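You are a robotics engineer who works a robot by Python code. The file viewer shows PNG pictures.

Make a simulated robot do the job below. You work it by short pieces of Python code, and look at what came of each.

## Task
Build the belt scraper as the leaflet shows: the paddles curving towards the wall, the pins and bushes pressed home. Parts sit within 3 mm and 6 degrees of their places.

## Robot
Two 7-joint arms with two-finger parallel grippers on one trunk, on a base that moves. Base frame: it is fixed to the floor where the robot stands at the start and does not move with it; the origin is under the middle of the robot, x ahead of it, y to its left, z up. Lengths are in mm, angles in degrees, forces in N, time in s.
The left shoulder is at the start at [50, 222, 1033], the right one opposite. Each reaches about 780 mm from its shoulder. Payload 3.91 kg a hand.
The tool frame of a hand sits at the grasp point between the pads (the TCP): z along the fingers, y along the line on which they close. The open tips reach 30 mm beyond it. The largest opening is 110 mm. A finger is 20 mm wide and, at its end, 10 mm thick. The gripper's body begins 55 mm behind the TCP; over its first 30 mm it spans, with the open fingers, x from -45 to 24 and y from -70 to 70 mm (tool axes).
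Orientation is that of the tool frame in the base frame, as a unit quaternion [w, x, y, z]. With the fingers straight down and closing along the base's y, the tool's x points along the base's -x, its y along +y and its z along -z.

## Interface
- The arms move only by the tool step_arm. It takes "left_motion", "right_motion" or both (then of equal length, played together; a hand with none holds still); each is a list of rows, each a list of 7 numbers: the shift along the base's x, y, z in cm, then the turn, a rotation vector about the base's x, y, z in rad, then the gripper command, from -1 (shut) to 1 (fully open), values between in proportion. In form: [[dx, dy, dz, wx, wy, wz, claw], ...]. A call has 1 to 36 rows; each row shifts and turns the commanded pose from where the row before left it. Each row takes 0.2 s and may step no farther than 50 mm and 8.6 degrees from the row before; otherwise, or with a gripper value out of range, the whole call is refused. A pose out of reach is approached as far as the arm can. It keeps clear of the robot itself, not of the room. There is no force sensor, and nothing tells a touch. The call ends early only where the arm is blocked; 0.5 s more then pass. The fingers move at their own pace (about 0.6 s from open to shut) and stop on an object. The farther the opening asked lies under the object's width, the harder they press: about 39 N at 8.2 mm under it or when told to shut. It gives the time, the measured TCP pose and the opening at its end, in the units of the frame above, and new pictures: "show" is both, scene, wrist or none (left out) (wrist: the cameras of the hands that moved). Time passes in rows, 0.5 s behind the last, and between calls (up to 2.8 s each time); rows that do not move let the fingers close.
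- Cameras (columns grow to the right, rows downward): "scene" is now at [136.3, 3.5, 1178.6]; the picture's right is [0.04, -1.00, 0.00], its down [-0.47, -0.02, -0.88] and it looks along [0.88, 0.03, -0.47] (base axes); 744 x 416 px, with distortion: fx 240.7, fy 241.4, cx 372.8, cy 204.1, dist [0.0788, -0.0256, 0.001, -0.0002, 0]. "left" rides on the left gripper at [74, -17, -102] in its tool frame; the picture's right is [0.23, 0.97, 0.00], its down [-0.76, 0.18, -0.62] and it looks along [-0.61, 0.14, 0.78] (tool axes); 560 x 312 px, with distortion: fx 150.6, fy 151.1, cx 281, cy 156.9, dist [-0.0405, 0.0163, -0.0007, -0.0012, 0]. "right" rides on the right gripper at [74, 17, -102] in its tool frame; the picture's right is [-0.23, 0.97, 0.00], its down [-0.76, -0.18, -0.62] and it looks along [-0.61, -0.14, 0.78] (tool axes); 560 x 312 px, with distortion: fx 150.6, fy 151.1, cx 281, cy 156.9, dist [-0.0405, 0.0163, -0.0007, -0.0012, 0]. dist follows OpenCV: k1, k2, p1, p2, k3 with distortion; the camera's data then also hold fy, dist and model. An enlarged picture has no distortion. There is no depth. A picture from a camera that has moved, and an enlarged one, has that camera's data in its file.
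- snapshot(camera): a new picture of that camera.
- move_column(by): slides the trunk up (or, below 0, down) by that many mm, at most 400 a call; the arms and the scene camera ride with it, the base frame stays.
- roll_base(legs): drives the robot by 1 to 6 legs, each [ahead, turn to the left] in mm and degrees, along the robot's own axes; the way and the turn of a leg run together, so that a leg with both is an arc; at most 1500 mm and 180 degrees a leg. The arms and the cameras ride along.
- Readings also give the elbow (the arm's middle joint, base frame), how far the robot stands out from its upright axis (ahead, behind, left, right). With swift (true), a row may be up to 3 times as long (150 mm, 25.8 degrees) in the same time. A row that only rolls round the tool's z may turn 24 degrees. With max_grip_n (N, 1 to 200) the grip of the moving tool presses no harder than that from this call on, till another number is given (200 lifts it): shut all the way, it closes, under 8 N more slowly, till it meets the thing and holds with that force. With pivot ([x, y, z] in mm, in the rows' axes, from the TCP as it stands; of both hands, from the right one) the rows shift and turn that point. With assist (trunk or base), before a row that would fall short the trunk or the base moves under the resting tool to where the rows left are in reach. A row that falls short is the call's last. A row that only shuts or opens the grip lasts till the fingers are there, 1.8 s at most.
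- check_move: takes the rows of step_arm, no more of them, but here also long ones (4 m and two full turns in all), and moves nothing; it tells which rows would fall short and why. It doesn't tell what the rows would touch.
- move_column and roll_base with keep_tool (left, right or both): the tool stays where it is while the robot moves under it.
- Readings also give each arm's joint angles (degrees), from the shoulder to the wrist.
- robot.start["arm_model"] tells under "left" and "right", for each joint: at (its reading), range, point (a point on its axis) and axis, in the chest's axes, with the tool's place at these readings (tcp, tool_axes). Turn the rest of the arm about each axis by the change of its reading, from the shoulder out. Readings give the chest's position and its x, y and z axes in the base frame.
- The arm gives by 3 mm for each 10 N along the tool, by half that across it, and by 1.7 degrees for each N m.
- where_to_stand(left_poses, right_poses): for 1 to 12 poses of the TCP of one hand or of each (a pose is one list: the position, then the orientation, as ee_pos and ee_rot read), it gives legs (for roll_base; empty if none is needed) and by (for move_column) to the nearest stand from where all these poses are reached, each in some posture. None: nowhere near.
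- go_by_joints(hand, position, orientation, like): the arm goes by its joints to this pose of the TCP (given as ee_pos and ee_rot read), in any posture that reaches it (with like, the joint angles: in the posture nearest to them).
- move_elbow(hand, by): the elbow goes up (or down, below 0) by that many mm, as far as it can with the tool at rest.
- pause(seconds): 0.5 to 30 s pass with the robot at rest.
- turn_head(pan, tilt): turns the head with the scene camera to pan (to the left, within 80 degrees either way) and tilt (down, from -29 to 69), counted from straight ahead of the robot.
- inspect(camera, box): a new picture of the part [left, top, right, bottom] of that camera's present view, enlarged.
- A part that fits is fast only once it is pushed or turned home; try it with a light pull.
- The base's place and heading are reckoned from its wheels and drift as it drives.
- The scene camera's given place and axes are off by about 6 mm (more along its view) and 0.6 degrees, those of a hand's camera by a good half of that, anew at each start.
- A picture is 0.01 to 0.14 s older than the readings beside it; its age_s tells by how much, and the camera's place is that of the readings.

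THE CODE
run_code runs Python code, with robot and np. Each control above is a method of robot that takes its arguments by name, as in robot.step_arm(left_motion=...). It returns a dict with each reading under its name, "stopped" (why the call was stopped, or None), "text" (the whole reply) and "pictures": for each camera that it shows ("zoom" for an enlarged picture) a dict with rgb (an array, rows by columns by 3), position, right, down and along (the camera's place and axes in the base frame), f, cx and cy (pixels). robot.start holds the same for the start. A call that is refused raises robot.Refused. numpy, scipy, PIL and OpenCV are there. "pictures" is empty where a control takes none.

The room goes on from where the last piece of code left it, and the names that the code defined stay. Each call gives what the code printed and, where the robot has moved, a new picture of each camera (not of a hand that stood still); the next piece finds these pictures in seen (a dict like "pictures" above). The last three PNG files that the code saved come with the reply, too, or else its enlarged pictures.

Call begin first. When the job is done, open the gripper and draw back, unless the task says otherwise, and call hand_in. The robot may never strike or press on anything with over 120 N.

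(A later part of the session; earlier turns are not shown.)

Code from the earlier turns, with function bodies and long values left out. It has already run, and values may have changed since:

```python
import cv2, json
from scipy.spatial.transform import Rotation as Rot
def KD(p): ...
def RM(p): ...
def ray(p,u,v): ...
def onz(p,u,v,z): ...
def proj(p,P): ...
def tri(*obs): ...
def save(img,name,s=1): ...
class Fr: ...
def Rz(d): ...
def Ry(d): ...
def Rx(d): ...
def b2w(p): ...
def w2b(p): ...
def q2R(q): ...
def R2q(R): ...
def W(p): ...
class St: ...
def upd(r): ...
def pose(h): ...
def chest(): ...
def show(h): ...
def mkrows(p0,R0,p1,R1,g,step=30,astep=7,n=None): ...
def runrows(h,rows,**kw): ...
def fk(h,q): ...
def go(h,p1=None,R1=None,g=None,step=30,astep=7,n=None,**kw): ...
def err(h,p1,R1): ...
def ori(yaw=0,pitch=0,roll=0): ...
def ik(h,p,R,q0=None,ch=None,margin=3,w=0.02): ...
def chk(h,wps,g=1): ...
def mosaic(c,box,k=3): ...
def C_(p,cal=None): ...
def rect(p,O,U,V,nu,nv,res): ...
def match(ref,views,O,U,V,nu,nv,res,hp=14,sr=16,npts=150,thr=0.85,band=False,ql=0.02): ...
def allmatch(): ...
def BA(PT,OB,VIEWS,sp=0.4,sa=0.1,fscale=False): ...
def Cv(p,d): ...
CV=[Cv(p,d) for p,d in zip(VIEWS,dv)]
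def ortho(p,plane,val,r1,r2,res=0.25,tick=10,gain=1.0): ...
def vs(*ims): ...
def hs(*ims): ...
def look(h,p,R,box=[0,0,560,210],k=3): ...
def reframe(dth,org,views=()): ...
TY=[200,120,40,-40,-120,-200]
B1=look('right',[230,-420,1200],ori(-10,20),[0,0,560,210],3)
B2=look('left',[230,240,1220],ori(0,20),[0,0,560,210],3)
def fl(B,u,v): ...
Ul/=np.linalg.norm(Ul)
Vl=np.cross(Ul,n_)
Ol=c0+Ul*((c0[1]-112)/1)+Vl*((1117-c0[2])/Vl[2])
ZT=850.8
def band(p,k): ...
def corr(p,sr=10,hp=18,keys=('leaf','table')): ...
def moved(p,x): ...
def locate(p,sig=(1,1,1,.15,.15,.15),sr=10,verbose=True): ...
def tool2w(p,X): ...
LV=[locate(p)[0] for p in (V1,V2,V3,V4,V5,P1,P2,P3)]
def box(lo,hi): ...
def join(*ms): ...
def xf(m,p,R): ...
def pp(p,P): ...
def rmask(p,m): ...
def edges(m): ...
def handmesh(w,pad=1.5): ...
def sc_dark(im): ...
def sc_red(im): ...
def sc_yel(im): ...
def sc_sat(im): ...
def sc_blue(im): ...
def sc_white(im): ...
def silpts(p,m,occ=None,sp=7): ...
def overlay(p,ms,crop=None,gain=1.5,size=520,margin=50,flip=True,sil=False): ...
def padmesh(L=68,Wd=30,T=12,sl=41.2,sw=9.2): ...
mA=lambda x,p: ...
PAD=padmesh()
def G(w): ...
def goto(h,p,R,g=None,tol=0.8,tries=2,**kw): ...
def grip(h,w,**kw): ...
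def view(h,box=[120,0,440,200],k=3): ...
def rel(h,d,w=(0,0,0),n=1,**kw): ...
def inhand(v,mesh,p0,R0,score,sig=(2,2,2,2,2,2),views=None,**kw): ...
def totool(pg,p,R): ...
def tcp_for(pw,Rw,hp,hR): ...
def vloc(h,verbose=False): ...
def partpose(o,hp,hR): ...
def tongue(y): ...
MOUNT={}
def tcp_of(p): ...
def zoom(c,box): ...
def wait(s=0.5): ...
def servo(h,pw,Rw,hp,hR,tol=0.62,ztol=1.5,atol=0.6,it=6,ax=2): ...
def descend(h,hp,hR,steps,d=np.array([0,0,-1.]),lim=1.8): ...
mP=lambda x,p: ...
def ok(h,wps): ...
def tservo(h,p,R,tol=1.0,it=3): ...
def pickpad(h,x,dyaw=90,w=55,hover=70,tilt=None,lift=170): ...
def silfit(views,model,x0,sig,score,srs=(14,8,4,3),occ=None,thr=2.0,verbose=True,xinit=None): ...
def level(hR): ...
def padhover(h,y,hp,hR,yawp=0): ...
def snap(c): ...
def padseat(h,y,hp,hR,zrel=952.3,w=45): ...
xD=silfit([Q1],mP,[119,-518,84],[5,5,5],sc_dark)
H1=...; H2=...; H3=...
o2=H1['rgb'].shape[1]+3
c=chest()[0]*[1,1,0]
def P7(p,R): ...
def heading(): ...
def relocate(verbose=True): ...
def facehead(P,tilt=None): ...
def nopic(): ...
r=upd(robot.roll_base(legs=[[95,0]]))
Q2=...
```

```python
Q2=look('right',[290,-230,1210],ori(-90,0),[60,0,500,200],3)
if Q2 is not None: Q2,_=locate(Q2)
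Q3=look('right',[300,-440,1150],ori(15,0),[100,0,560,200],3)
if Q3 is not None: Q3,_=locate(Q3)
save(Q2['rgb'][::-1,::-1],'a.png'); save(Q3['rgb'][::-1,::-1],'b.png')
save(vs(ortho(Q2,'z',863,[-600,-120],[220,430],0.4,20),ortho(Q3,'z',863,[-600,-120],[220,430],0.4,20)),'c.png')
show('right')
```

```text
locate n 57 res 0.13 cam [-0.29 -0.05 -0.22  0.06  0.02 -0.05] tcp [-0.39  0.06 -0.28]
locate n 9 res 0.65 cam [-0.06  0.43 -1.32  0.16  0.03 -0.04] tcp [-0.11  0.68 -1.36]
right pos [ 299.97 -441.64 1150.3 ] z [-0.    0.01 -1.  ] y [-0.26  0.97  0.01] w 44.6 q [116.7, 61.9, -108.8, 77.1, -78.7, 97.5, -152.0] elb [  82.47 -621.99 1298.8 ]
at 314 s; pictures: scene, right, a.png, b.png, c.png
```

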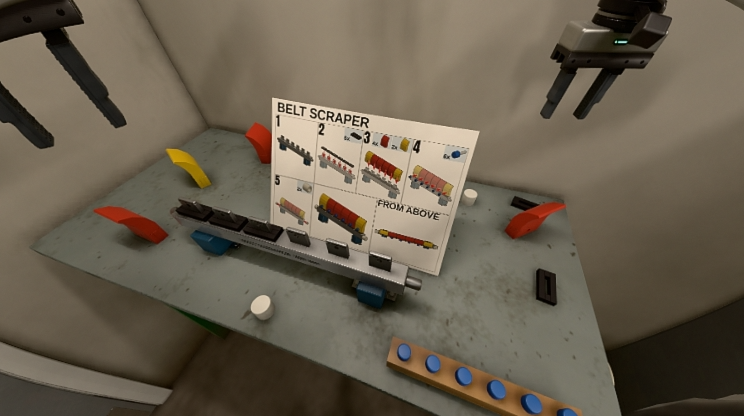

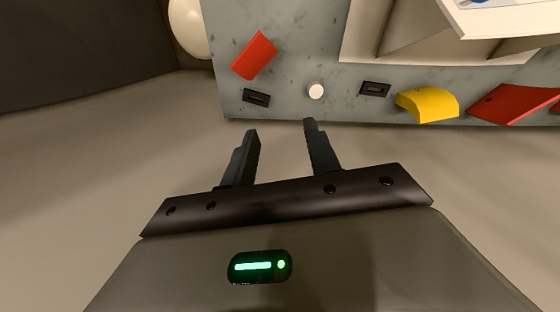

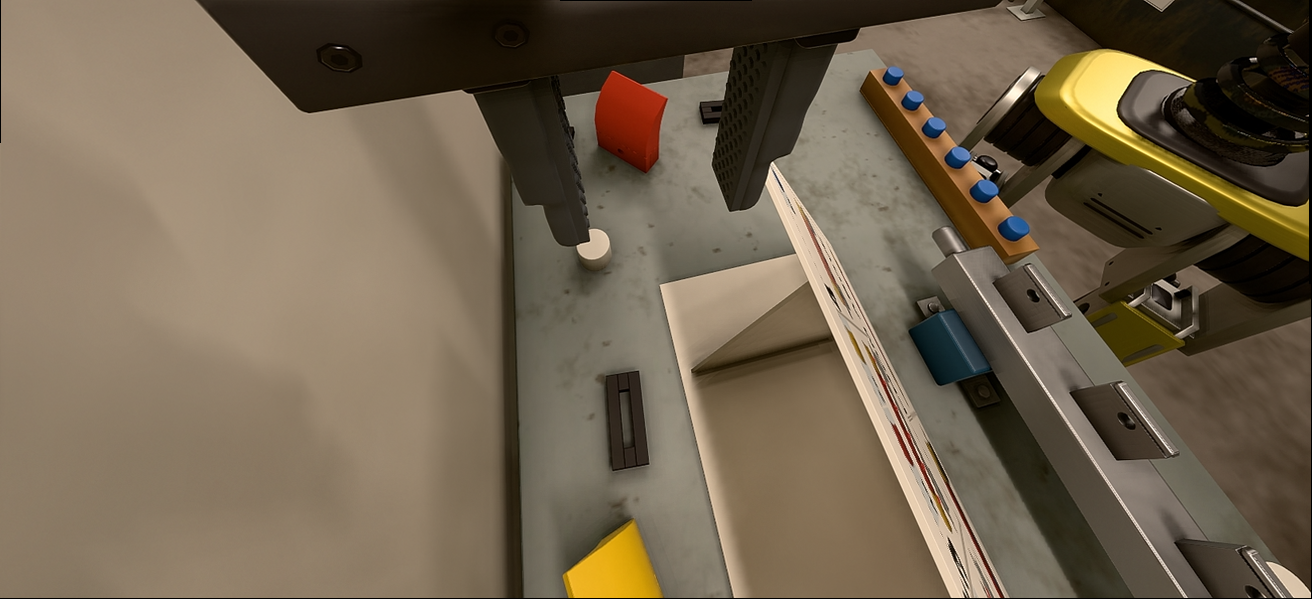

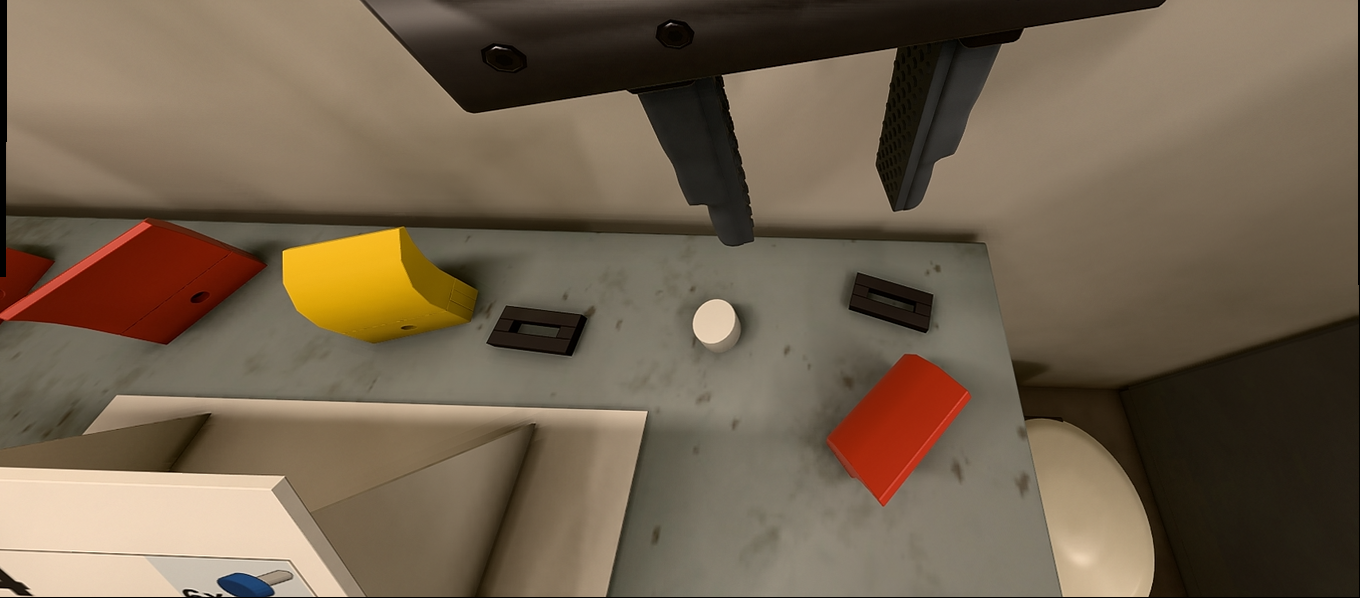

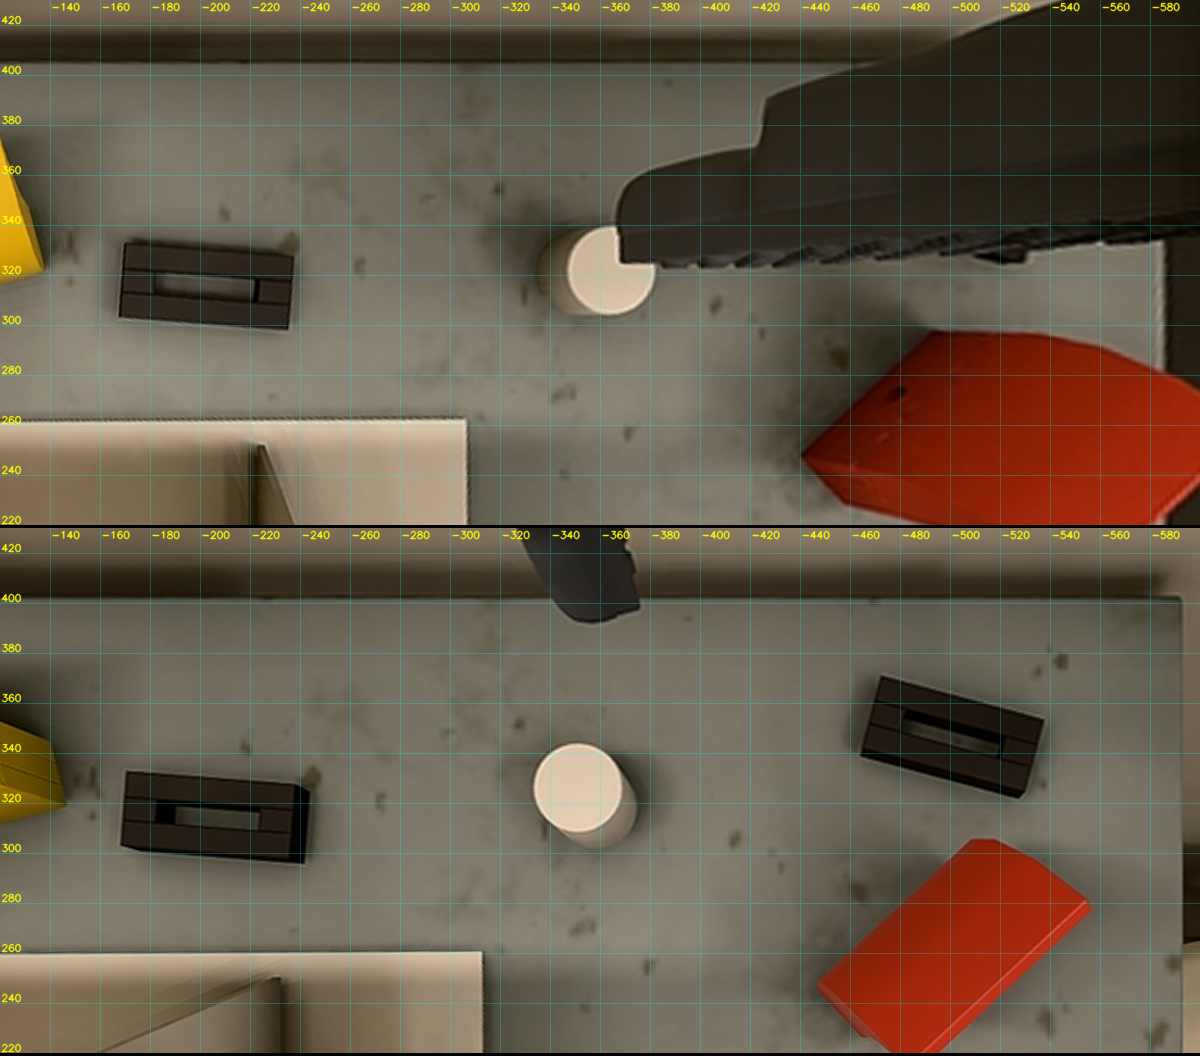

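```python
xE=silfit([Q3],mP,[348,-501,-14.7],[5,5,5],sc_dark); xF=silfit([Q2,Q3],mP,[315.5,-202.5,-4.2],[5,5,5],sc_dark)
R=ori(xD[2]-90);P=np.array([xD[0],xD[1],883.])
assert ok('right',[(P+[0,0,200],R),(P,R)])
go('right',P+[0,0,200],R)
hp,hR=pickpad('right',xD,dyaw=-90); hR=level(hR)
wait(); HV1=view('scene',[470,60,744,330],2); HV1['hand']=snap('right')['tcp']; HV1['q']=St.r['right_joint angles']; HV1['ch']=chest()
assert ok('right',[([0,-420,1090],ori(-60)),([0,-40,1067],ori(-90)),([0,-40,983],ori(-90))])
go('right',[0,-420,1090],ori(-60))
hp,hR=padhover('right',-40,hp,hR)
```

```text
fit [ 348.12 -500.97  -15.06] n 54 med 0.16 bias 0.0 inl 1.0
fit [ 315.61 -202.51   -4.38] n 131 med 0.24 bias -0.24 inl 0.77
fit [ 120.51 -517.67   83.43] n 95 med 0.23 bias -0.12 inl 1.0
fit [ 119.33 -519.01   83.44] n 103 med 0.24 bias -0.19 inl 1.0
tcp [ 119.27 -518.59  883.55] aim [ 120.51 -517.67  883.3 ]
grip 28.6
fit [-0.01  0.22 -0.51  0.04 -0.01  0.35] n 113 med 0.49 bias 0.26 inl 0.99
[-0.07 -0.12 32.23]
right hand would fall short: row 1, 2 (row 1: joint 4 at its end (1 is at the shoulder); short by 58.0 mm and 19.0 degrees; another posture of the arm reaches the last pose; with assist the robot looks for a place from which the rows are in reach)
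Traceback (most recent call last):
  File "code49", line 8, in <module>
    assert ok('right',[([0,-420,1090],ori(-60)),([0,-40,1067],ori(-90)),([0,-40,983],ori(-90))])
           ~~^^^^^^^^^^^^^^^^^^^^^^^^^^^^^^^^^^^^^^^^^^^^^^^^^^^^^^^^^^^^^^^^^^^^^^^^^^^^^^^^^^^
AssertionError
at 325 s; pictures: scene, right, a.png
```

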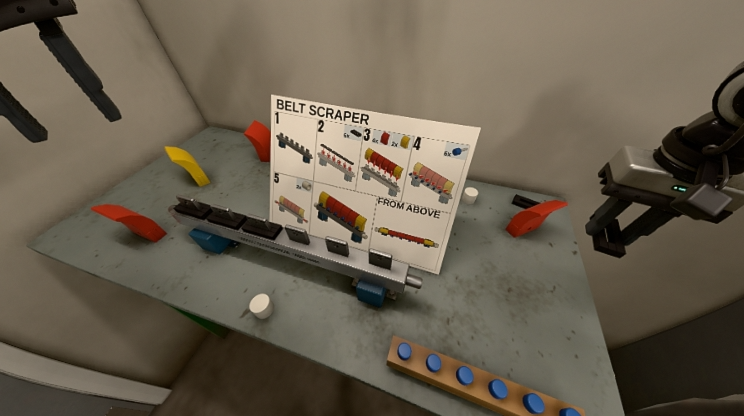

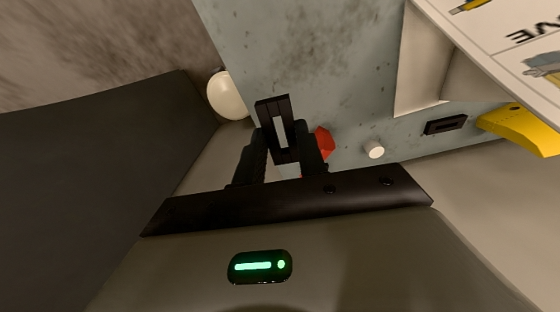

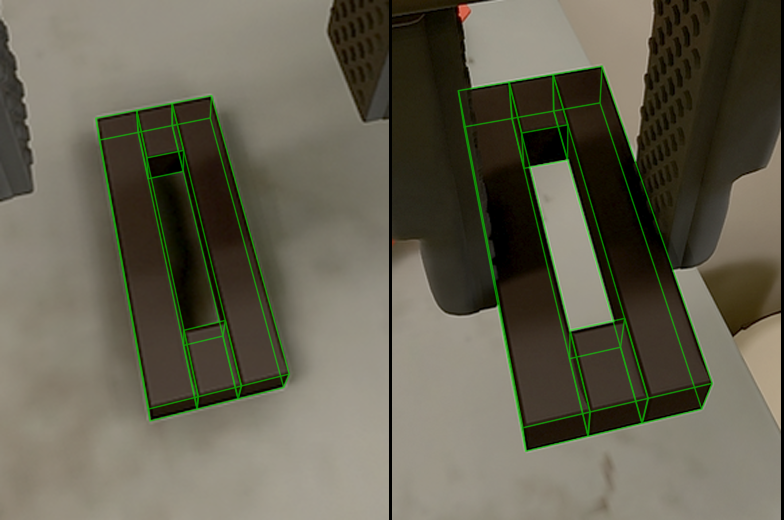

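```python
def cyl(a,b,r,n=12,r2=None):
    a=np.array(a,float);b=np.array(b,float);d=(b-a)/np.linalg.norm(b-a);u=np.cross(d,[0.3,0.5,0.81]);u/=np.linalg.norm(u);v=np.cross(d,u)
    t=np.arange(n)*2*np.pi/n; c=(np.outer(np.cos(t),u)+np.outer(np.sin(t),v))
    return np.vstack([a+r*c,b+(r if r2 is None else r2)*c]),[list(range(n)),list(range(n,2*n))]+[[i,(i+1)%n,n+(i+1)%n,n+i] for i in range(n)]
def handparts(h,w):
    a=w/2; sg=1 if h=='right' else -1
    cam=xf(box([-20,-20,-26],[20,20,4]),MOUNT[h][0],MOUNT[h][1])
    return [box([-10,a,5],[10,a+11,30]),box([-10,-a-11,5],[10,-a,30]),box([-12,a,-55],[12,a+17,5]),box([-12,-a-17,-55],[12,-a,5]),box([-45,-70,-85],[24,70,-55]),box([-45,-70,-112],[32,70,-85]),cyl([0,0,-112],[0,0,-160],40),cam]
def armparts(h,q,ch):
    c,C=ch; P,Rr,pts,axs=fk(h,q); pts=c+pts@C.T; axs=axs@C.T
    return [cyl(pts[5]-axs[5]*42,pts[5]+axs[5]*42,42),cyl(pts[3],pts[5],38),cyl(pts[3]-axs[3]*50,pts[3]+axs[3]*50,52),cyl(pts[1],pts[3],48)]
ms=[xf(m,*HV1['hand']) for m in handparts('right',28.6)]+armparts('right',HV1['q'],HV1['ch'])[:2]
a=overlay(HV1,[join(*ms)],size=800)
go('right',[100,-330,1160],ori(-50)); wait()
HV2=view('scene',[300,0,744,260],2); HV2['hand']=snap('right')['tcp']
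ms=[xf(m,*HV2['hand']) for m in handparts('right',28.6)]+armparts('right',St.r['right_joint angles'],chest())[:2]
save(hs(a,overlay(HV2,[join(*ms)],size=800)),'a.png')
```

```text
at 328 s; pictures: scene, right, a.png
```

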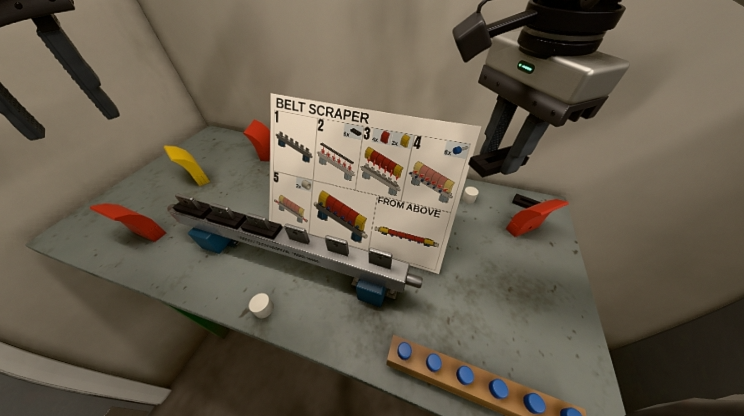

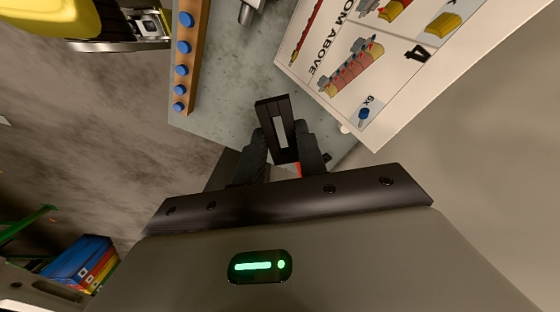

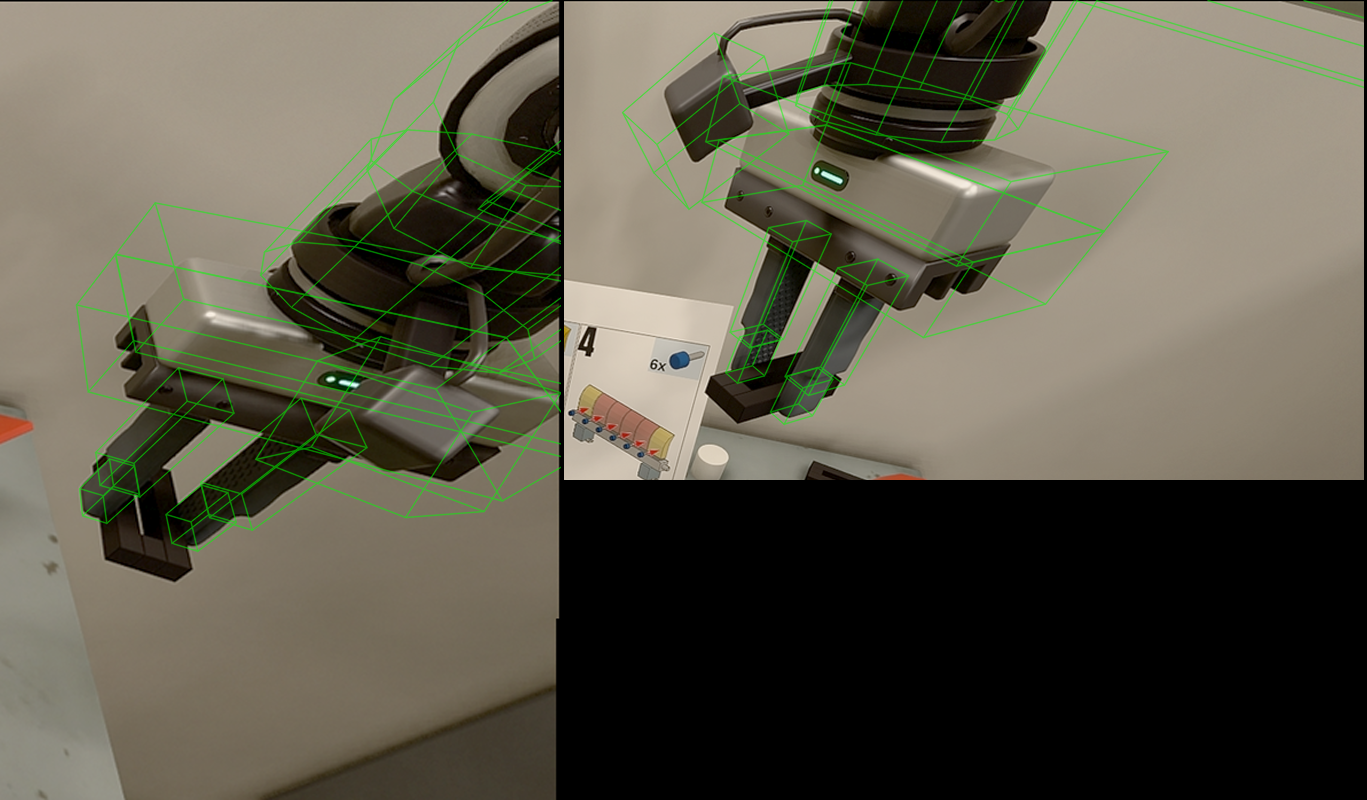

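```python
assert ok('right',[([20,-120,1130],ori(-85)),([0,-40,1067],ori(-90)),([0,-40,983],ori(-90))])
go('right',[20,-120,1130],ori(-85))
hp,hR=padhover('right',-40,hp,hR)
```

```text
fit [-0.12 -0.08  0.11  0.03 -0.01 -0.01] n 108 med 0.35 bias 0.33 inl 1.0
[-0.19 -0.2  32.34]
 servo e [  0.65  -0.8  -32.24] a [-0.1   0.29 -0.4 ]
 servo e [ 0.41 -0.97  0.89] a [-0.08  0.25 -0.42]
 servo e [ 0.31 -0.99 -6.75] a [-0.09  0.24 -0.4 ]
 servo e [ 0.11 -0.07  0.56] a [-0.09  0.28 -0.41]
at 335 s; pictures: scene, right, a.png
```

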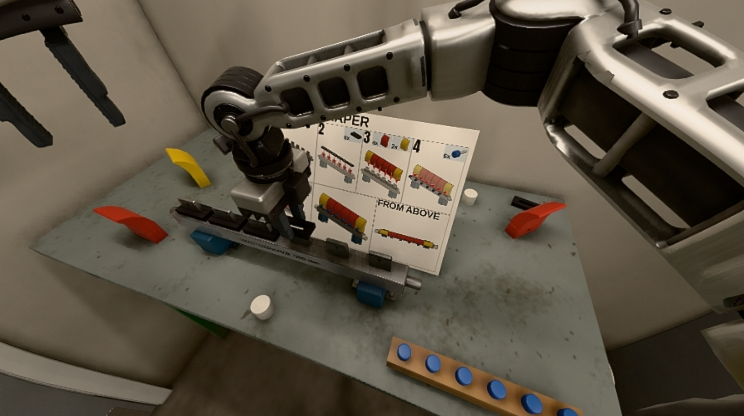

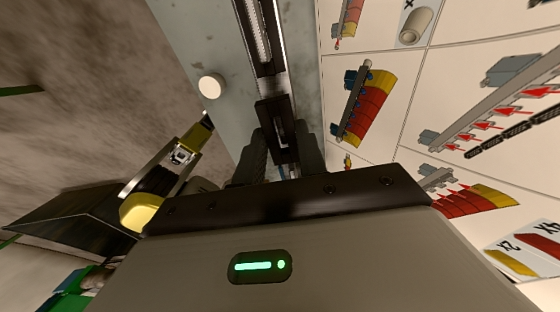

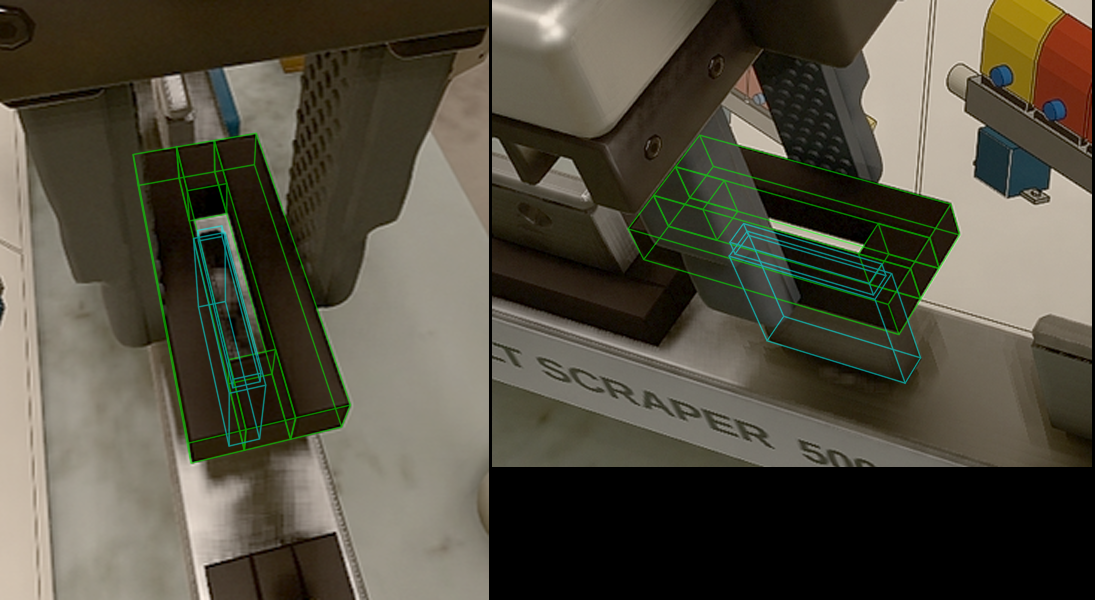

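```python
if padseat('right',-40,hp,hR):
    go('right',[20,-120,1130],ori(-85)); go('right',[100,-330,1180],ori(-30))
def endview(p,a,b,res=0.2):
    a=np.array(a);b=np.array(b);U=(b-a)/np.linalg.norm(b-a); c=(a+b)/2; print('thick',np.linalg.norm(b-a),c,U)
    im=np.ascontiguousarray(rect(p,c-U*40+[0,0,115],U,[0,0,-1],int(90/res),int(120/res),res)); im=(255*(im/255.)**(1/1.5)).astype(np.uint8); ov=im.copy()
    for t in range(-40,50,10): x=int((t+40)/res); cv2.line(ov,(x,0),(x,2000),(0,255,255),1); cv2.putText(ov,str(t),(x+1,10),0,0.35,(0,0,0),1)
    for t in range(0,120,10): y=int((115-t)/res); cv2.line(ov,(0,y),(2000,y),(0,255,255),1); cv2.putText(ov,str(t),(1,y-2),0,0.35,(0,0,0),1)
    return cv2.addWeighted(ov,0.4,im,0.6,0)
e1=endview(LV[6],onz(LV[6],*fl(LV[6],1061,368),ZT),onz(LV[6],*fl(LV[6],1013,362),ZT))
e2=endview(LV[7],onz(LV[7],*fl(LV[7],1184,325),ZT),onz(LV[7],*fl(LV[7],1231,351),ZT))
e3=endview(Q3,onz(Q3,*fl(Q3,471,321),ZT),onz(Q3,*fl(Q3,478,290),ZT))
save(hs(e1,e2,e3),'b.png')
```

```text
step 6 [  0.61 -38.93 990.26] lag 1.2 w 28.6
 step 4 [  0.57 -39.63 986.1 ] lag 1.1 w 28.6
 step 5 [  0.42 -39.64 980.27] lag 0.3 w 28.6
 step 13.982912929439067 [  0.14 -39.72 966.51] lag 0.1 w 28.6
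 step 13.982912929439067 [  0.48 -40.46 952.76] lag 0.4 w 28.6
45.0
thick 27.51490419696459 [-39.07 325.89 850.8 ] [-1.    0.06  0.  ]
thick 26.977230663750287 [303.18 120.79 850.8 ] [-0.37 -0.93  0.  ]
thick 27.354435218000447 [ 335.43 -134.29  850.8 ] [0.96 0.27 0.  ]
at 349 s; pictures: scene, right, a.png, b.png
```

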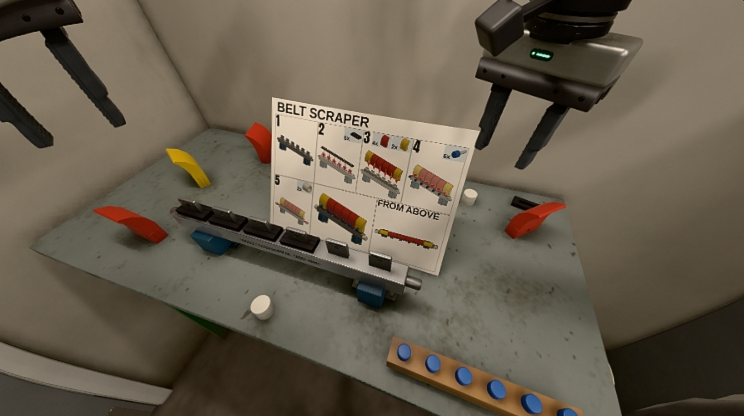

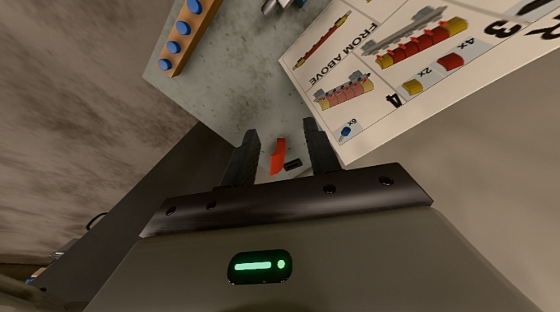

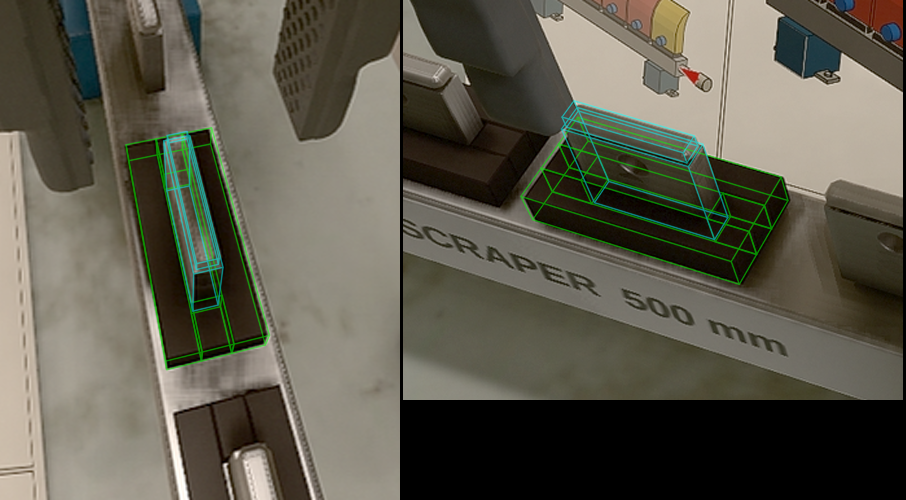

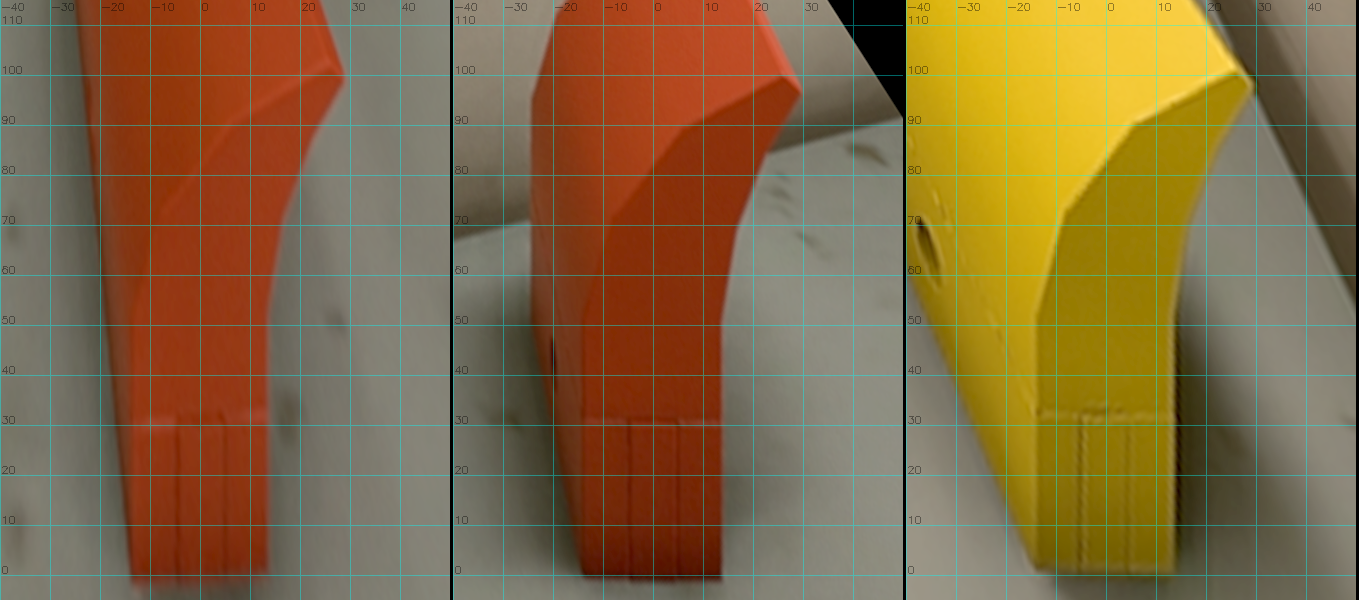

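```python
PROF=np.array([(-14,0),(-14,51),(-9,72),(5.5,90),(26,100.5),(29,97),(22,86),(16.5,69),(14,51),(14,0)],float)
def prism(prof,Wd):
    n=len(prof); V=np.array([[x,y,z] for y in(-Wd/2,Wd/2) for x,z in prof])
    return V,[list(range(n)),list(range(n,2*n))]+[[i,(i+1)%n,n+(i+1)%n,n+i] for i in range(n)]
PDL=prism(PROF,76)
mD=lambda x,p: xf(PDL,[x[0],x[1],ZT],Rz(x[2]))
def fromend(c,U,sgn): 
    U=np.array(U,float);U/=np.linalg.norm(U); t=np.array([-U[1],U[0]])*sgn; return [c[0]+38*t[0],c[1]+38*t[1],np.degrees(np.arctan2(U[1],U[0]))]
a=onz(LV[7],*fl(LV[7],748,417),ZT);b=onz(LV[7],*fl(LV[7],783,391),ZT)
PX={'red1':(fromend([-39,325.9],[-1,.06],-1),[LV[6],CV[0],CV[1],CV[15]]),'red4':(fromend([303.2,120.8],[-.37,-.93],1),[LV[7],B2,Q3]),'yel2':(fromend([335.4,-134.3],[.96,.27],1),[Q3,LV[7],B2]),
 'yel1':(fromend((a+b)/2,(a-b)[:2],-1),[LV[7],CV[0],CV[1],CV[15]]),'red2':(fromend([288,276.6],[-6.8,26.4],-1),[B2,CV[0],CV[1],CV[15]]),'red3':(fromend([235.5,-457.5],[-19.6,-18.8],1),[Q3,B1,Q2])}
LEAF=(np.array([Ol+Ul*u+Vl*v+d*np.array([0.87,0,-0.5]) for u in(0,424) for v in(0,308) for d in(0,5)]),box([0,0,0],[1,1,1])[1])
XD={};ims=[]
for k,(x0,vw) in PX.items():
    XD[k]=silfit(vw,mD,x0,[6,6,6],sc_sat,srs=(20,12,6,3),occ=None); print(k,x0); ims.append(overlay(vw[0],[mD(XD[k],0)],size=400))
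save(vs(hs(*ims[:3]),hs(*ims[3:])),'a.png')
ks=['red1','yel1','red3']; vw=[];
for i,k in enumerate(ks):
    for p in PX[k][1]: q=dict(p); q['i']=i; vw.append(q)
def mm(x,p):
    pr=PROF.copy(); pr[[0,1],0]=-x[10]/2; pr[[8,9],0]=x[10]/2; pr[2:8]+=x[11:23].reshape(6,2); i=p['i']
    return xf(prism(pr,x[9]),[x[3*i],x[3*i+1],ZT],Rz(x[3*i+2]))
x=silfit(vw,mm,np.r_[np.concatenate([XD[k] for k in ks]),76,28,np.zeros(12)],[2]*11+[1]*12,sc_sat,srs=(5,3))
```

```text
fit [-35.69 363.55 174.79] n 146 med 0.45 bias -0.04 inl 0.96
red1 [np.float64(-36.724092952338026), np.float64(363.83178412769956), np.float64(176.56636963754949)]
fit [ 336.52  106.9  -113.87] n 223 med 0.61 bias -0.03 inl 0.86
red4 [np.float64(338.5082368737941), np.float64(106.75263694268405), np.float64(-111.69510946079689)]
fit [326.73 -96.75  15.38] n 116 med 0.91 bias -0.73 inl 0.77
yel2 [np.float64(325.1116680771052), np.float64(-97.71926427415185), np.float64(15.708637829015748)]
fit [158.67 404.96 150.19] n 125 med 0.46 bias 0.12 inl 0.91
yel1 [np.float64(160.7226410831765), np.float64(403.9650054198013), np.float64(149.91308228956353)]
fit [323.83 287.66 104.28] n 184 med 0.58 bias -0.26 inl 0.91
red2 [np.float64(324.7988861159638), np.float64(286.0785009692634), np.float64(104.44403572449224)]
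fit [ 261.59 -484.33 -137.13] n 163 med 0.39 bias -0.03 inl 0.91
red3 [np.float64(261.8045569817159), np.float64(-484.92389983200167), np.float64(-136.19348942398204)]
fit [ -35.5   363.23  174.7   158.88  404.63  150.41  261.79 -483.92 -137.03   75.33   27.96    0.6    -0.05   -0.06    0.24    0.01    0.97    0.49    0.74
    0.39   -0.18   -0.13   -0.04] n 435 med 0.29 bias -0.08 inl 0.94
at 349 s; pictures: a.png
```

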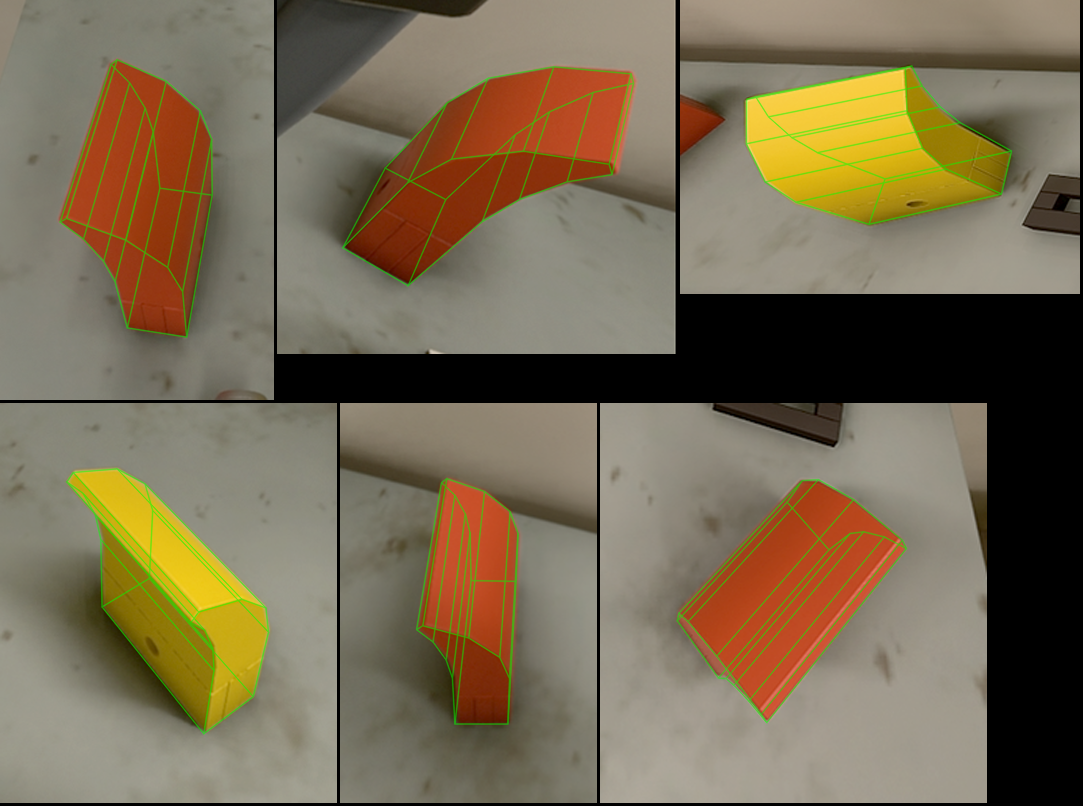

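```python
PROF[2:8]+=x[11:23].reshape(6,2); PDL=prism(PROF,75.6)
def cloud(m,sp=6):
    out=[]
    for f in m[1]:
        V=m[0][f]
        if len(f)>4:
            for i in range(len(f)):
                for j in range(i): 
                    L=np.linalg.norm(V[i]-V[j])
                    if j==i-1 or i+j==len(f)-1: out.append(np.linspace(V[i],V[j],int(L/sp)+2))
            continue
        if len(f)==3: V=np.vstack([V,V[2]])
        nu=int(max(np.linalg.norm(V[1]-V[0]),np.linalg.norm(V[2]-V[3]))/sp)+2; nv=int(max(np.linalg.norm(V[3]-V[0]),np.linalg.norm(V[2]-V[1]))/sp)+2
        out.append(np.linspace(np.linspace(V[0],V[1],nu),np.linspace(V[3],V[2],nu),nv).reshape(-1,3))
    return np.vstack(out)
def tri3(y): return np.array([[250,y,855],[80,y,855],[175,y,1035.]]),[[0,1,2]]
ENV={'leaf':cloud(join(LEAF,tri3(-227),tri3(25),box([70,-311,851],[262,110,855]))),'beam':cloud(join(box([-20,-275,911],[20,275,952]),*[tongue(y) for y in TY],box([-31,-215,851],[31,-165,911]),box([-31,165,851],[31,215,911]))),
 'bush1':cloud(cyl([-106,-3,851],[-106,-3,881],17)),'bush2':cloud(cyl([320,-357,851],[320,-357,881],17)),'rack':cloud(box([-122,-515,851],[-82,-250,910]))}
for k in XD: ENV[k]=cloud(mD(XD[k],0))
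def prims(h,q,w,ch,tcp=None):
    c,C=ch; P,Rr,pts,axs=fk(h,q); pts=c+pts@C.T; axs=axs@C.T; p,R=(c+C@P,C@Rr) if tcp is None else tcp; a=w/2
    def B(n,lo,hi,p=p,R=R): return (n,'b',p,R,np.array(lo,float),np.array(hi,float))
    def Cy(n,a,b,r): return (n,'c',np.array(a),np.array(b),r)
    return [B('tip',[-10,a,5],[10,a+10,30]),B('tip',[-10,-a-10,5],[10,-a,30]),B('fing',[-11,a,-55],[11,a+16,5]),B('fing',[-11,-a-16,-55],[11,-a,5]),B('carr',[-45,-a-16,-70],[24,a+16,-55]),B('body',[-45,-60,-110],[26,60,-55]),
      B('cam',[-17,-17,-26],[17,17,4],p+R@MOUNT[h][0],R@MOUNT[h][1]),Cy('neck',p-R[:,2]*110,p-R[:,2]*190,43),Cy('wrist',pts[5]-axs[5]*42,pts[5]+axs[5]*42,42),Cy('fore',pts[3],pts[5],40),Cy('elbow',pts[3]-axs[3]*50,pts[3]+axs[3]*50,55),Cy('upper',pts[1],pts[3],52)]
def sdf(pr,X):
    if pr[1]=='b':
        _,_,p,R,lo,hi=pr; Q=(X-p)@R; d=np.maximum(lo-Q,Q-hi); return np.linalg.norm(np.maximum(d,0),axis=1)+np.minimum(d.max(1),0)
    _,_,a,b,r=pr; L=np.linalg.norm(b-a); u=(b-a)/L; t=(X-a)@u; d=np.c_[np.linalg.norm(X-a-np.outer(t,u),axis=1)-r,np.abs(t-L/2)-L/2]; return np.linalg.norm(np.maximum(d,0),axis=1)+np.minimum(d.max(1),0)
def support(pr,n):
    n=np.array(n,float)
    if pr[1]=='b': _,_,p,R,lo,hi=pr; m=n@R; return p@n+np.maximum(m*lo,m*hi).sum()
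    _,_,a,b,r=pr; u=(b-a)/np.linalg.norm(b-a); return max(a@n,b@n)+r*np.sqrt(max(0,1-(u@n)**2))
def clear(h,q,w,ch=None,skip=(),tcp=None,top=3):
    out={}
    for pr in prims(h,q,w,ch or chest(),tcp):
        ds={k:sdf(pr,X).min() for k,X in ENV.items() if k not in skip}
        ds['wall']=414-support(pr,[1,0,0]); ds['lwall']=604-support(pr,[0,1,0])
        if pr[0] not in('tip','fing') and support(pr,[1,0,0])>-150: ds['table']=-support(pr,[0,0,-1])-ZT
        for k,d in ds.items():
            if k not in out or d<out[k][0]: out[k]=(d,pr[0])
    return sorted([(round(float(d)),n,k) for k,(d,n) in out.items()])[:top]
def plan(h,wps,w,ch=None,skip=(),q=None,quiet=False):
    p0,R0=pose(h); worst=999
    for p1,R1 in wps:
        p1=np.array(p1,float); rv=Rot.from_matrix(R1@R0.T).as_rotvec(); n=max(1,int(max(np.linalg.norm(p1-p0)/25,np.linalg.norm(rv)/0.15))); res=[]
        for t in np.arange(1,n+1)/n:
            q,e,pts=ik(h,p0+(p1-p0)*t,Rot.from_rotvec(rv*t).as_matrix()@R0,q,ch,margin=0.5); res.append((clear(h,q,w,ch,skip),e))
        wc=min(r[0] for r in res); worst=min(worst,wc[0][0])
        if not quiet: print(p1,'ik',round(max(r[1] for r in res),1),q.round(),'elb',pts[3].round(),wc)
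        p0,R0=p1,R1
    return worst
def nowclear(h,skip=()): return clear(h,St.r[h+'_joint angles'],St.r[h+'_grip_width'],skip=skip)
def tiltpose(x,yaw,tilt):
    R=ori(yaw,tilt); P=np.array([x[0],x[1],ZT+2.5+30*-R[2,2]+10*abs(R[2,0])]); P[:2]-=R[:2,2]*24; return P,R
for tilt in(0,8,15):
    P,R=tiltpose(xE,xE[2],tilt); print('E',tilt); plan('right',[([280,-480,1150],R),(P+[0,0,100],R),(P,R)],82)
for yaw,tilt in((-94.4,0),(-94.4,-20),(-94.4,-35),(-4.4,0)):
    P,R=tiltpose(xF,yaw,tilt); print('F',yaw,tilt); plan('right',[([300,-400,1150],R),(P+[0,-100,100],R),(P,R)],50)
nopic()
```

```text
E 0
[ 280. -480. 1150.] ik 0.0 [ 106.   71.  -91.   84.  -86.  104. -122.] elb [  63. -655. 1267.] [(46, 'tip', 'leaf'), (188, 'body', 'wall'), (205, 'tip', 'red3')]
[ 348.12 -500.97  983.3 ] ik 0.0 [  87.   63.  -98.   63.  -86.   80. -136.] elb [  89. -619. 1223.] [(7, 'body', 'wall'), (51, 'tip', 'red3'), (108, 'tip', 'bush2')]
[ 348.12 -500.97  883.3 ] ik 0.0 [  74.   56.  -99.   53.  -83.   67. -140.] elb [  98. -594. 1183.] [(7, 'body', 'wall'), (29, 'body', 'red3'), (75, 'fing', 'bush2')]
E 8
[ 280. -480. 1150.] ik 0.0 [ 107.   74.  -92.   92.  -92.  101. -118.] elb [  53. -667. 1264.] [(46, 'tip', 'leaf'), (190, 'body', 'wall'), (204, 'tip', 'red3')]
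[ 344.9 -500.1  984.4] ik 0.0 [  88.   67. -100.   74.  -94.   74. -128.] elb [  77. -640. 1227.] [(18, 'body', 'wall'), (52, 'tip', 'red3'), (109, 'tip', 'bush2')]
[ 344.9 -500.1  884.4] ik 0.0 [  76.   62. -103.   65.  -92.   60. -129.] elb [  88. -616. 1193.] [(18, 'body', 'red3'), (18, 'body', 'wall'), (73, 'fing', 'bush2')]
E 15
[ 280. -480. 1150.] ik 0.0 [ 108.   76.  -92.   98.  -97.   98. -115.] elb [  46. -675. 1262.] [(46, 'tip', 'leaf'), (193, 'body', 'wall'), (204, 'tip', 'red3')]
[ 342.13 -499.35  984.87] ik 0.0 [  89.   71. -102.   82. -102.   69. -121.] elb [  67. -653. 1229.] [(28, 'body', 'wall'), (53, 'tip', 'red3'), (109, 'tip', 'bush2')]
[ 342.13 -499.35  884.87] ik 0.0 [  78.   65. -106.   74. -102.   55. -119.] elb [  81. -630. 1199.] [(6, 'cam', 'red3'), (28, 'body', 'wall'), (72, 'fing', 'bush2')]
F -94.4 0
[ 300. -400. 1150.] ik 0.0 [107.  57. -96.  76. -83. 101. -37.] elb [  96. -597. 1285.] [(35, 'tip', 'leaf'), (140, 'body', 'wall'), (205, 'tip', 'red3')]
[ 315.61 -302.51  983.3 ] ik 0.0 [  88.   41. -100.   65.  -86.   79.  -33.] elb [ 126. -514. 1225.] [(27, 'body', 'leaf'), (43, 'body', 'wall'), (143, 'tip', 'red3')]
[ 315.61 -202.51  883.3 ] ik 0.0 [  76.   14. -100.   30.  -85.   72.  -41.] elb [ 106. -381. 1161.] [(-37, 'fore', 'leaf'), (20, 'cam', 'yel2'), (37, 'body', 'wall')]
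F -94.4 -20
[ 300. -400. 1150.] ik 0.0 [104.  67. -91.  80. -73.  87. -42.] elb [  74. -640. 1267.] [(33, 'tip', 'leaf'), (136, 'body', 'wall'), (205, 'tip', 'red3')]
[ 314.98 -310.69  984.91] ik 0.0 [ 86.  54. -97.  74. -76.  63. -41.] elb [ 110. -576. 1218.] [(33, 'body', 'leaf'), (41, 'body', 'wall'), (98, 'tip', 'bush2')]
[ 314.98 -210.69  884.91] ik 0.0 [ 75.  32. -98.  52. -76.  54. -42.] elb [ 121. -469. 1164.] [(0, 'fore', 'leaf'), (39, 'body', 'wall'), (59, 'tip', 'yel2')]
F -94.4 -35
[ 300. -400. 1150.] ik 0.0 [100.  74. -89.  82. -63.  77. -49.] elb [  55. -666. 1253.] [(33, 'tip', 'leaf'), (133, 'body', 'wall'), (206, 'tip', 'red3')]
[ 314.55 -316.23  983.61] ik 0.0 [ 82.  60. -96.  76. -62.  52. -54.] elb [  94. -608. 1208.] [(40, 'body', 'wall'), (54, 'body', 'leaf'), (80, 'tip', 'bush2')]
[ 314.55 -216.23  883.61] ik 0.0 [ 71.  39. -96.  57. -61.  42. -56.] elb [ 116. -509. 1154.] [(18, 'tip', 'leaf'), (40, 'body', 'wall'), (52, 'body', 'table')]
F -4.4 0
[ 300. -400. 1150.] ik 0.0 [ 104.   57.  -91.   76.  -85.  102. -127.] elb [  98. -597. 1278.] [(29, 'tip', 'leaf'), (153, 'body', 'wall'), (197, 'tip', 'red3')]
[ 315.61 -302.51  983.3 ] ik 0.0 [  86.   41.  -96.   65.  -89.   81. -123.] elb [ 126. -515. 1217.] [(-8, 'cam', 'leaf'), (42, 'wrist', 'wall'), (96, 'tip', 'bush2')]
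[ 315.61 -202.51  883.3 ] ik 0.0 [  75.   15.  -96.   30.  -89.   73. -131.] elb [ 106. -382. 1158.] [(-38, 'fore', 'leaf'), (12, 'body', 'yel2'), (39, 'wrist', 'wall')]
at 349 s; pictures: n.png
```

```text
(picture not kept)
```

```python
P,R=tiltpose(xE,xE[2],8)
assert ok('right',[([150,-400,1200],R),([280,-480,1150],R),(P+[0,0,100],R),(P,R)])
go('right',[150,-400,1200],R,G(84)); go('right',[280,-480,1150],R); go('right',P+[0,0,100],R); print(nowclear('right'))
wait(); v=view('right',[100,0,460,200],3); 
save(overlay(v,[mP(xE,0),mD(XD['red3'],0)],size=900,margin=200),'a.png')
```

```text
[(20, 'body', 'wall'), (50, 'tip', 'red3'), (106, 'tip', 'bush2')]
at 354 s; pictures: scene, right, a.png
```

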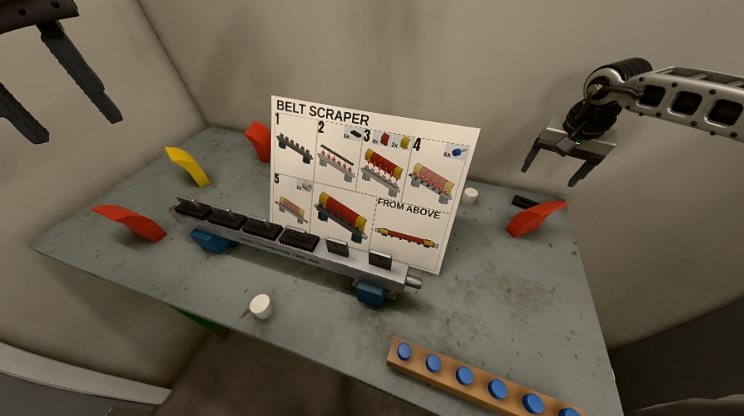

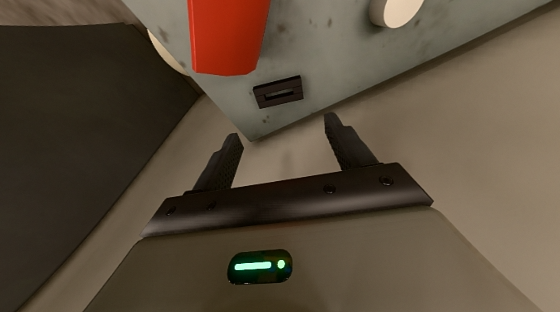

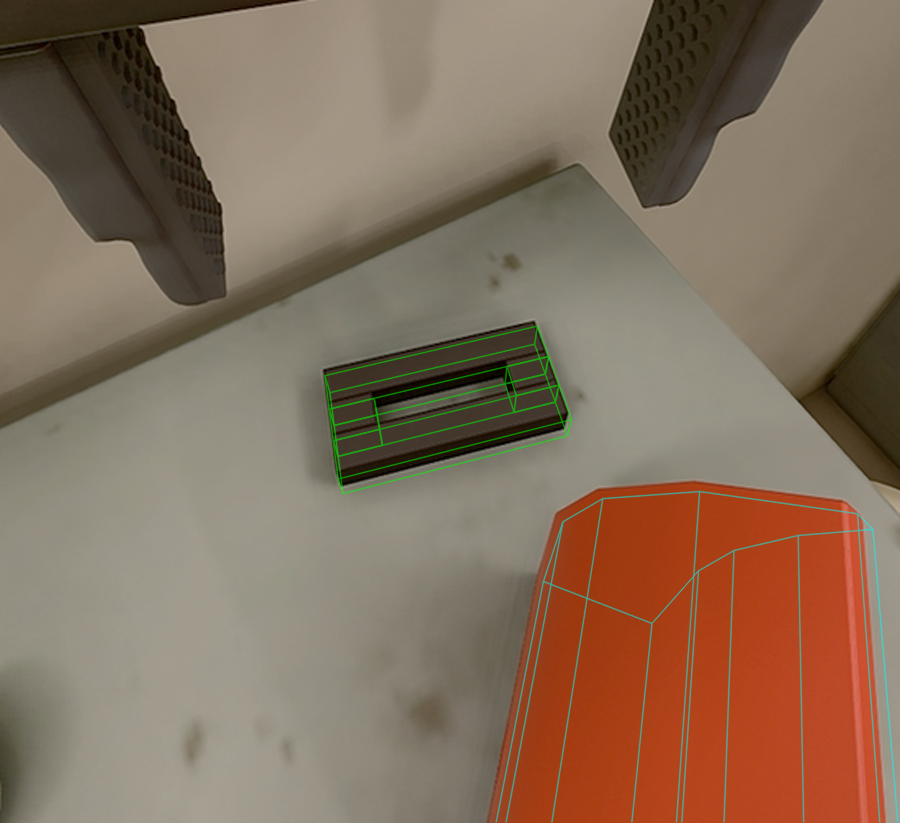

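```python
def pickpad2(h,x,dyaw,tilt,up=np.array([0,0,1.]),lift=None):
    wait(); v=view(h,[160,0,400,180],3); x=silfit([v],mP,x,[5,5,5],sc_dark)
    P,R=tiltpose(x,x[2]+dyaw,tilt)
    p0,R0=v['tcp']; a=np.degrees(Rot.from_matrix(R@R0.T).as_rotvec())
    rel(h,P+up*25-p0,a,n=5); wait(); print(nowclear(h))
    v=view(h,[190,40,370,170],3); x=silfit([v],mP,x,[5,5,5],sc_dark); P,R=tiltpose(x,x[2]+dyaw,tilt)
    rel(h,P-v['tcp'][0],n=3); wait(); print(nowclear(h))
    v2=view(h,[190,60,370,190],3); x2=silfit([v2],mP,x,[5,5,5],sc_dark); print('tcp',v2['tcp'][0],'aim',P)
    hp0,hR0=totool(v2['tcp'],[x2[0],x2[1],ZT],Rz(x2[2]))
    print('grip',grip(h,0))
    rel(h,[0,0,15],n=2)
    for d in lift: rel(h,d,n=int(np.linalg.norm(d)/20)+1)
    wait(); v3=view(h,[190,60,370,190],4); hp,hR,m=inhand(v3,PAD,hp0,hR0,sc_dark,sig=(2,2,2,.1,.1,1.5)); print(hp)
    save(hs(overlay(v2,[mP(x2,v2)]),overlay(v3,[m])),'a.png')
    return hp,hR
hp,hR=pickpad2('right',xE,0,8,lift=[[0,0,140]])
pt,Rt=tcp_for([0.1,-200,1035],np.eye(3),hp,hR); print(pt,Rt)
plan('right',[([200,-450,1180],Rt),([80,-280,1180],Rt),(pt,Rt),(pt-[0,0,84],Rt)],67)
print(ok('right',[([200,-450,1180],Rt),([80,-280,1180],Rt),(pt,Rt),(pt-[0,0,84],Rt)]))
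```

```text
fit [ 350.25 -500.99  -15.08] n 85 med 0.14 bias -0.11 inl 0.96
[(19, 'body', 'wall'), (28, 'body', 'red3'), (77, 'fing', 'bush2')]
fit [ 349.24 -501.68  -15.05] n 101 med 0.13 bias 0.06 inl 0.98
[(18, 'body', 'wall'), (18, 'cam', 'red3'), (77, 'fing', 'bush2')]
fit [ 350.09 -501.77  -15.08] n 81 med 0.37 bias -0.36 inl 0.86
tcp [ 346.42 -502.23  885.95] aim [ 346.02 -500.81  884.4 ]
grip 67.0
fit [ 0.37 -1.57 -0.69 -0.    0.    0.1 ] n 82 med 0.06 bias 0.02 inl 1.0
[ 1.8  -0.16 34.6 ]
[  -2.87 -199.82 1069.52] [[-0.99 -0.01  0.14]
 [-0.01  1.   -0.  ]
 [-0.14 -0.   -0.99]]
[ 200. -450. 1180.] ik 0.0 [ 113.   78.  -89.  110.  -84.  106. -119.] elb [  37. -683. 1266.] [(38, 'body', 'wall'), (87, 'tip', 'red3'), (126, 'cam', 'leaf')]
[  80. -280. 1180.] ik 0.0 [113.  49. -88. 121. -74. 100. -78.] elb [ 102. -560. 1318.] [(69, 'tip', 'leaf'), (210, 'tip', 'red3'), (221, 'body', 'wall')]
[  -2.87 -199.82 1069.52] ik 0.0 [103.  27. -97. 125. -88.  88. -54.] elb [ 122. -443. 1290.] [(48, 'tip', 'beam'), (142, 'tip', 'leaf'), (148, 'tip', 'rack')]
[  -2.87 -199.82  985.52] ik 0.0 [  94.   26. -106.  124. -102.   81.  -51.] elb [ 127. -432. 1244.] [(2, 'tip', 'beam'), (86, 'tip', 'rack'), (100, 'tip', 'leaf')]
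True
at 363 s; pictures: scene, right, a.png
```

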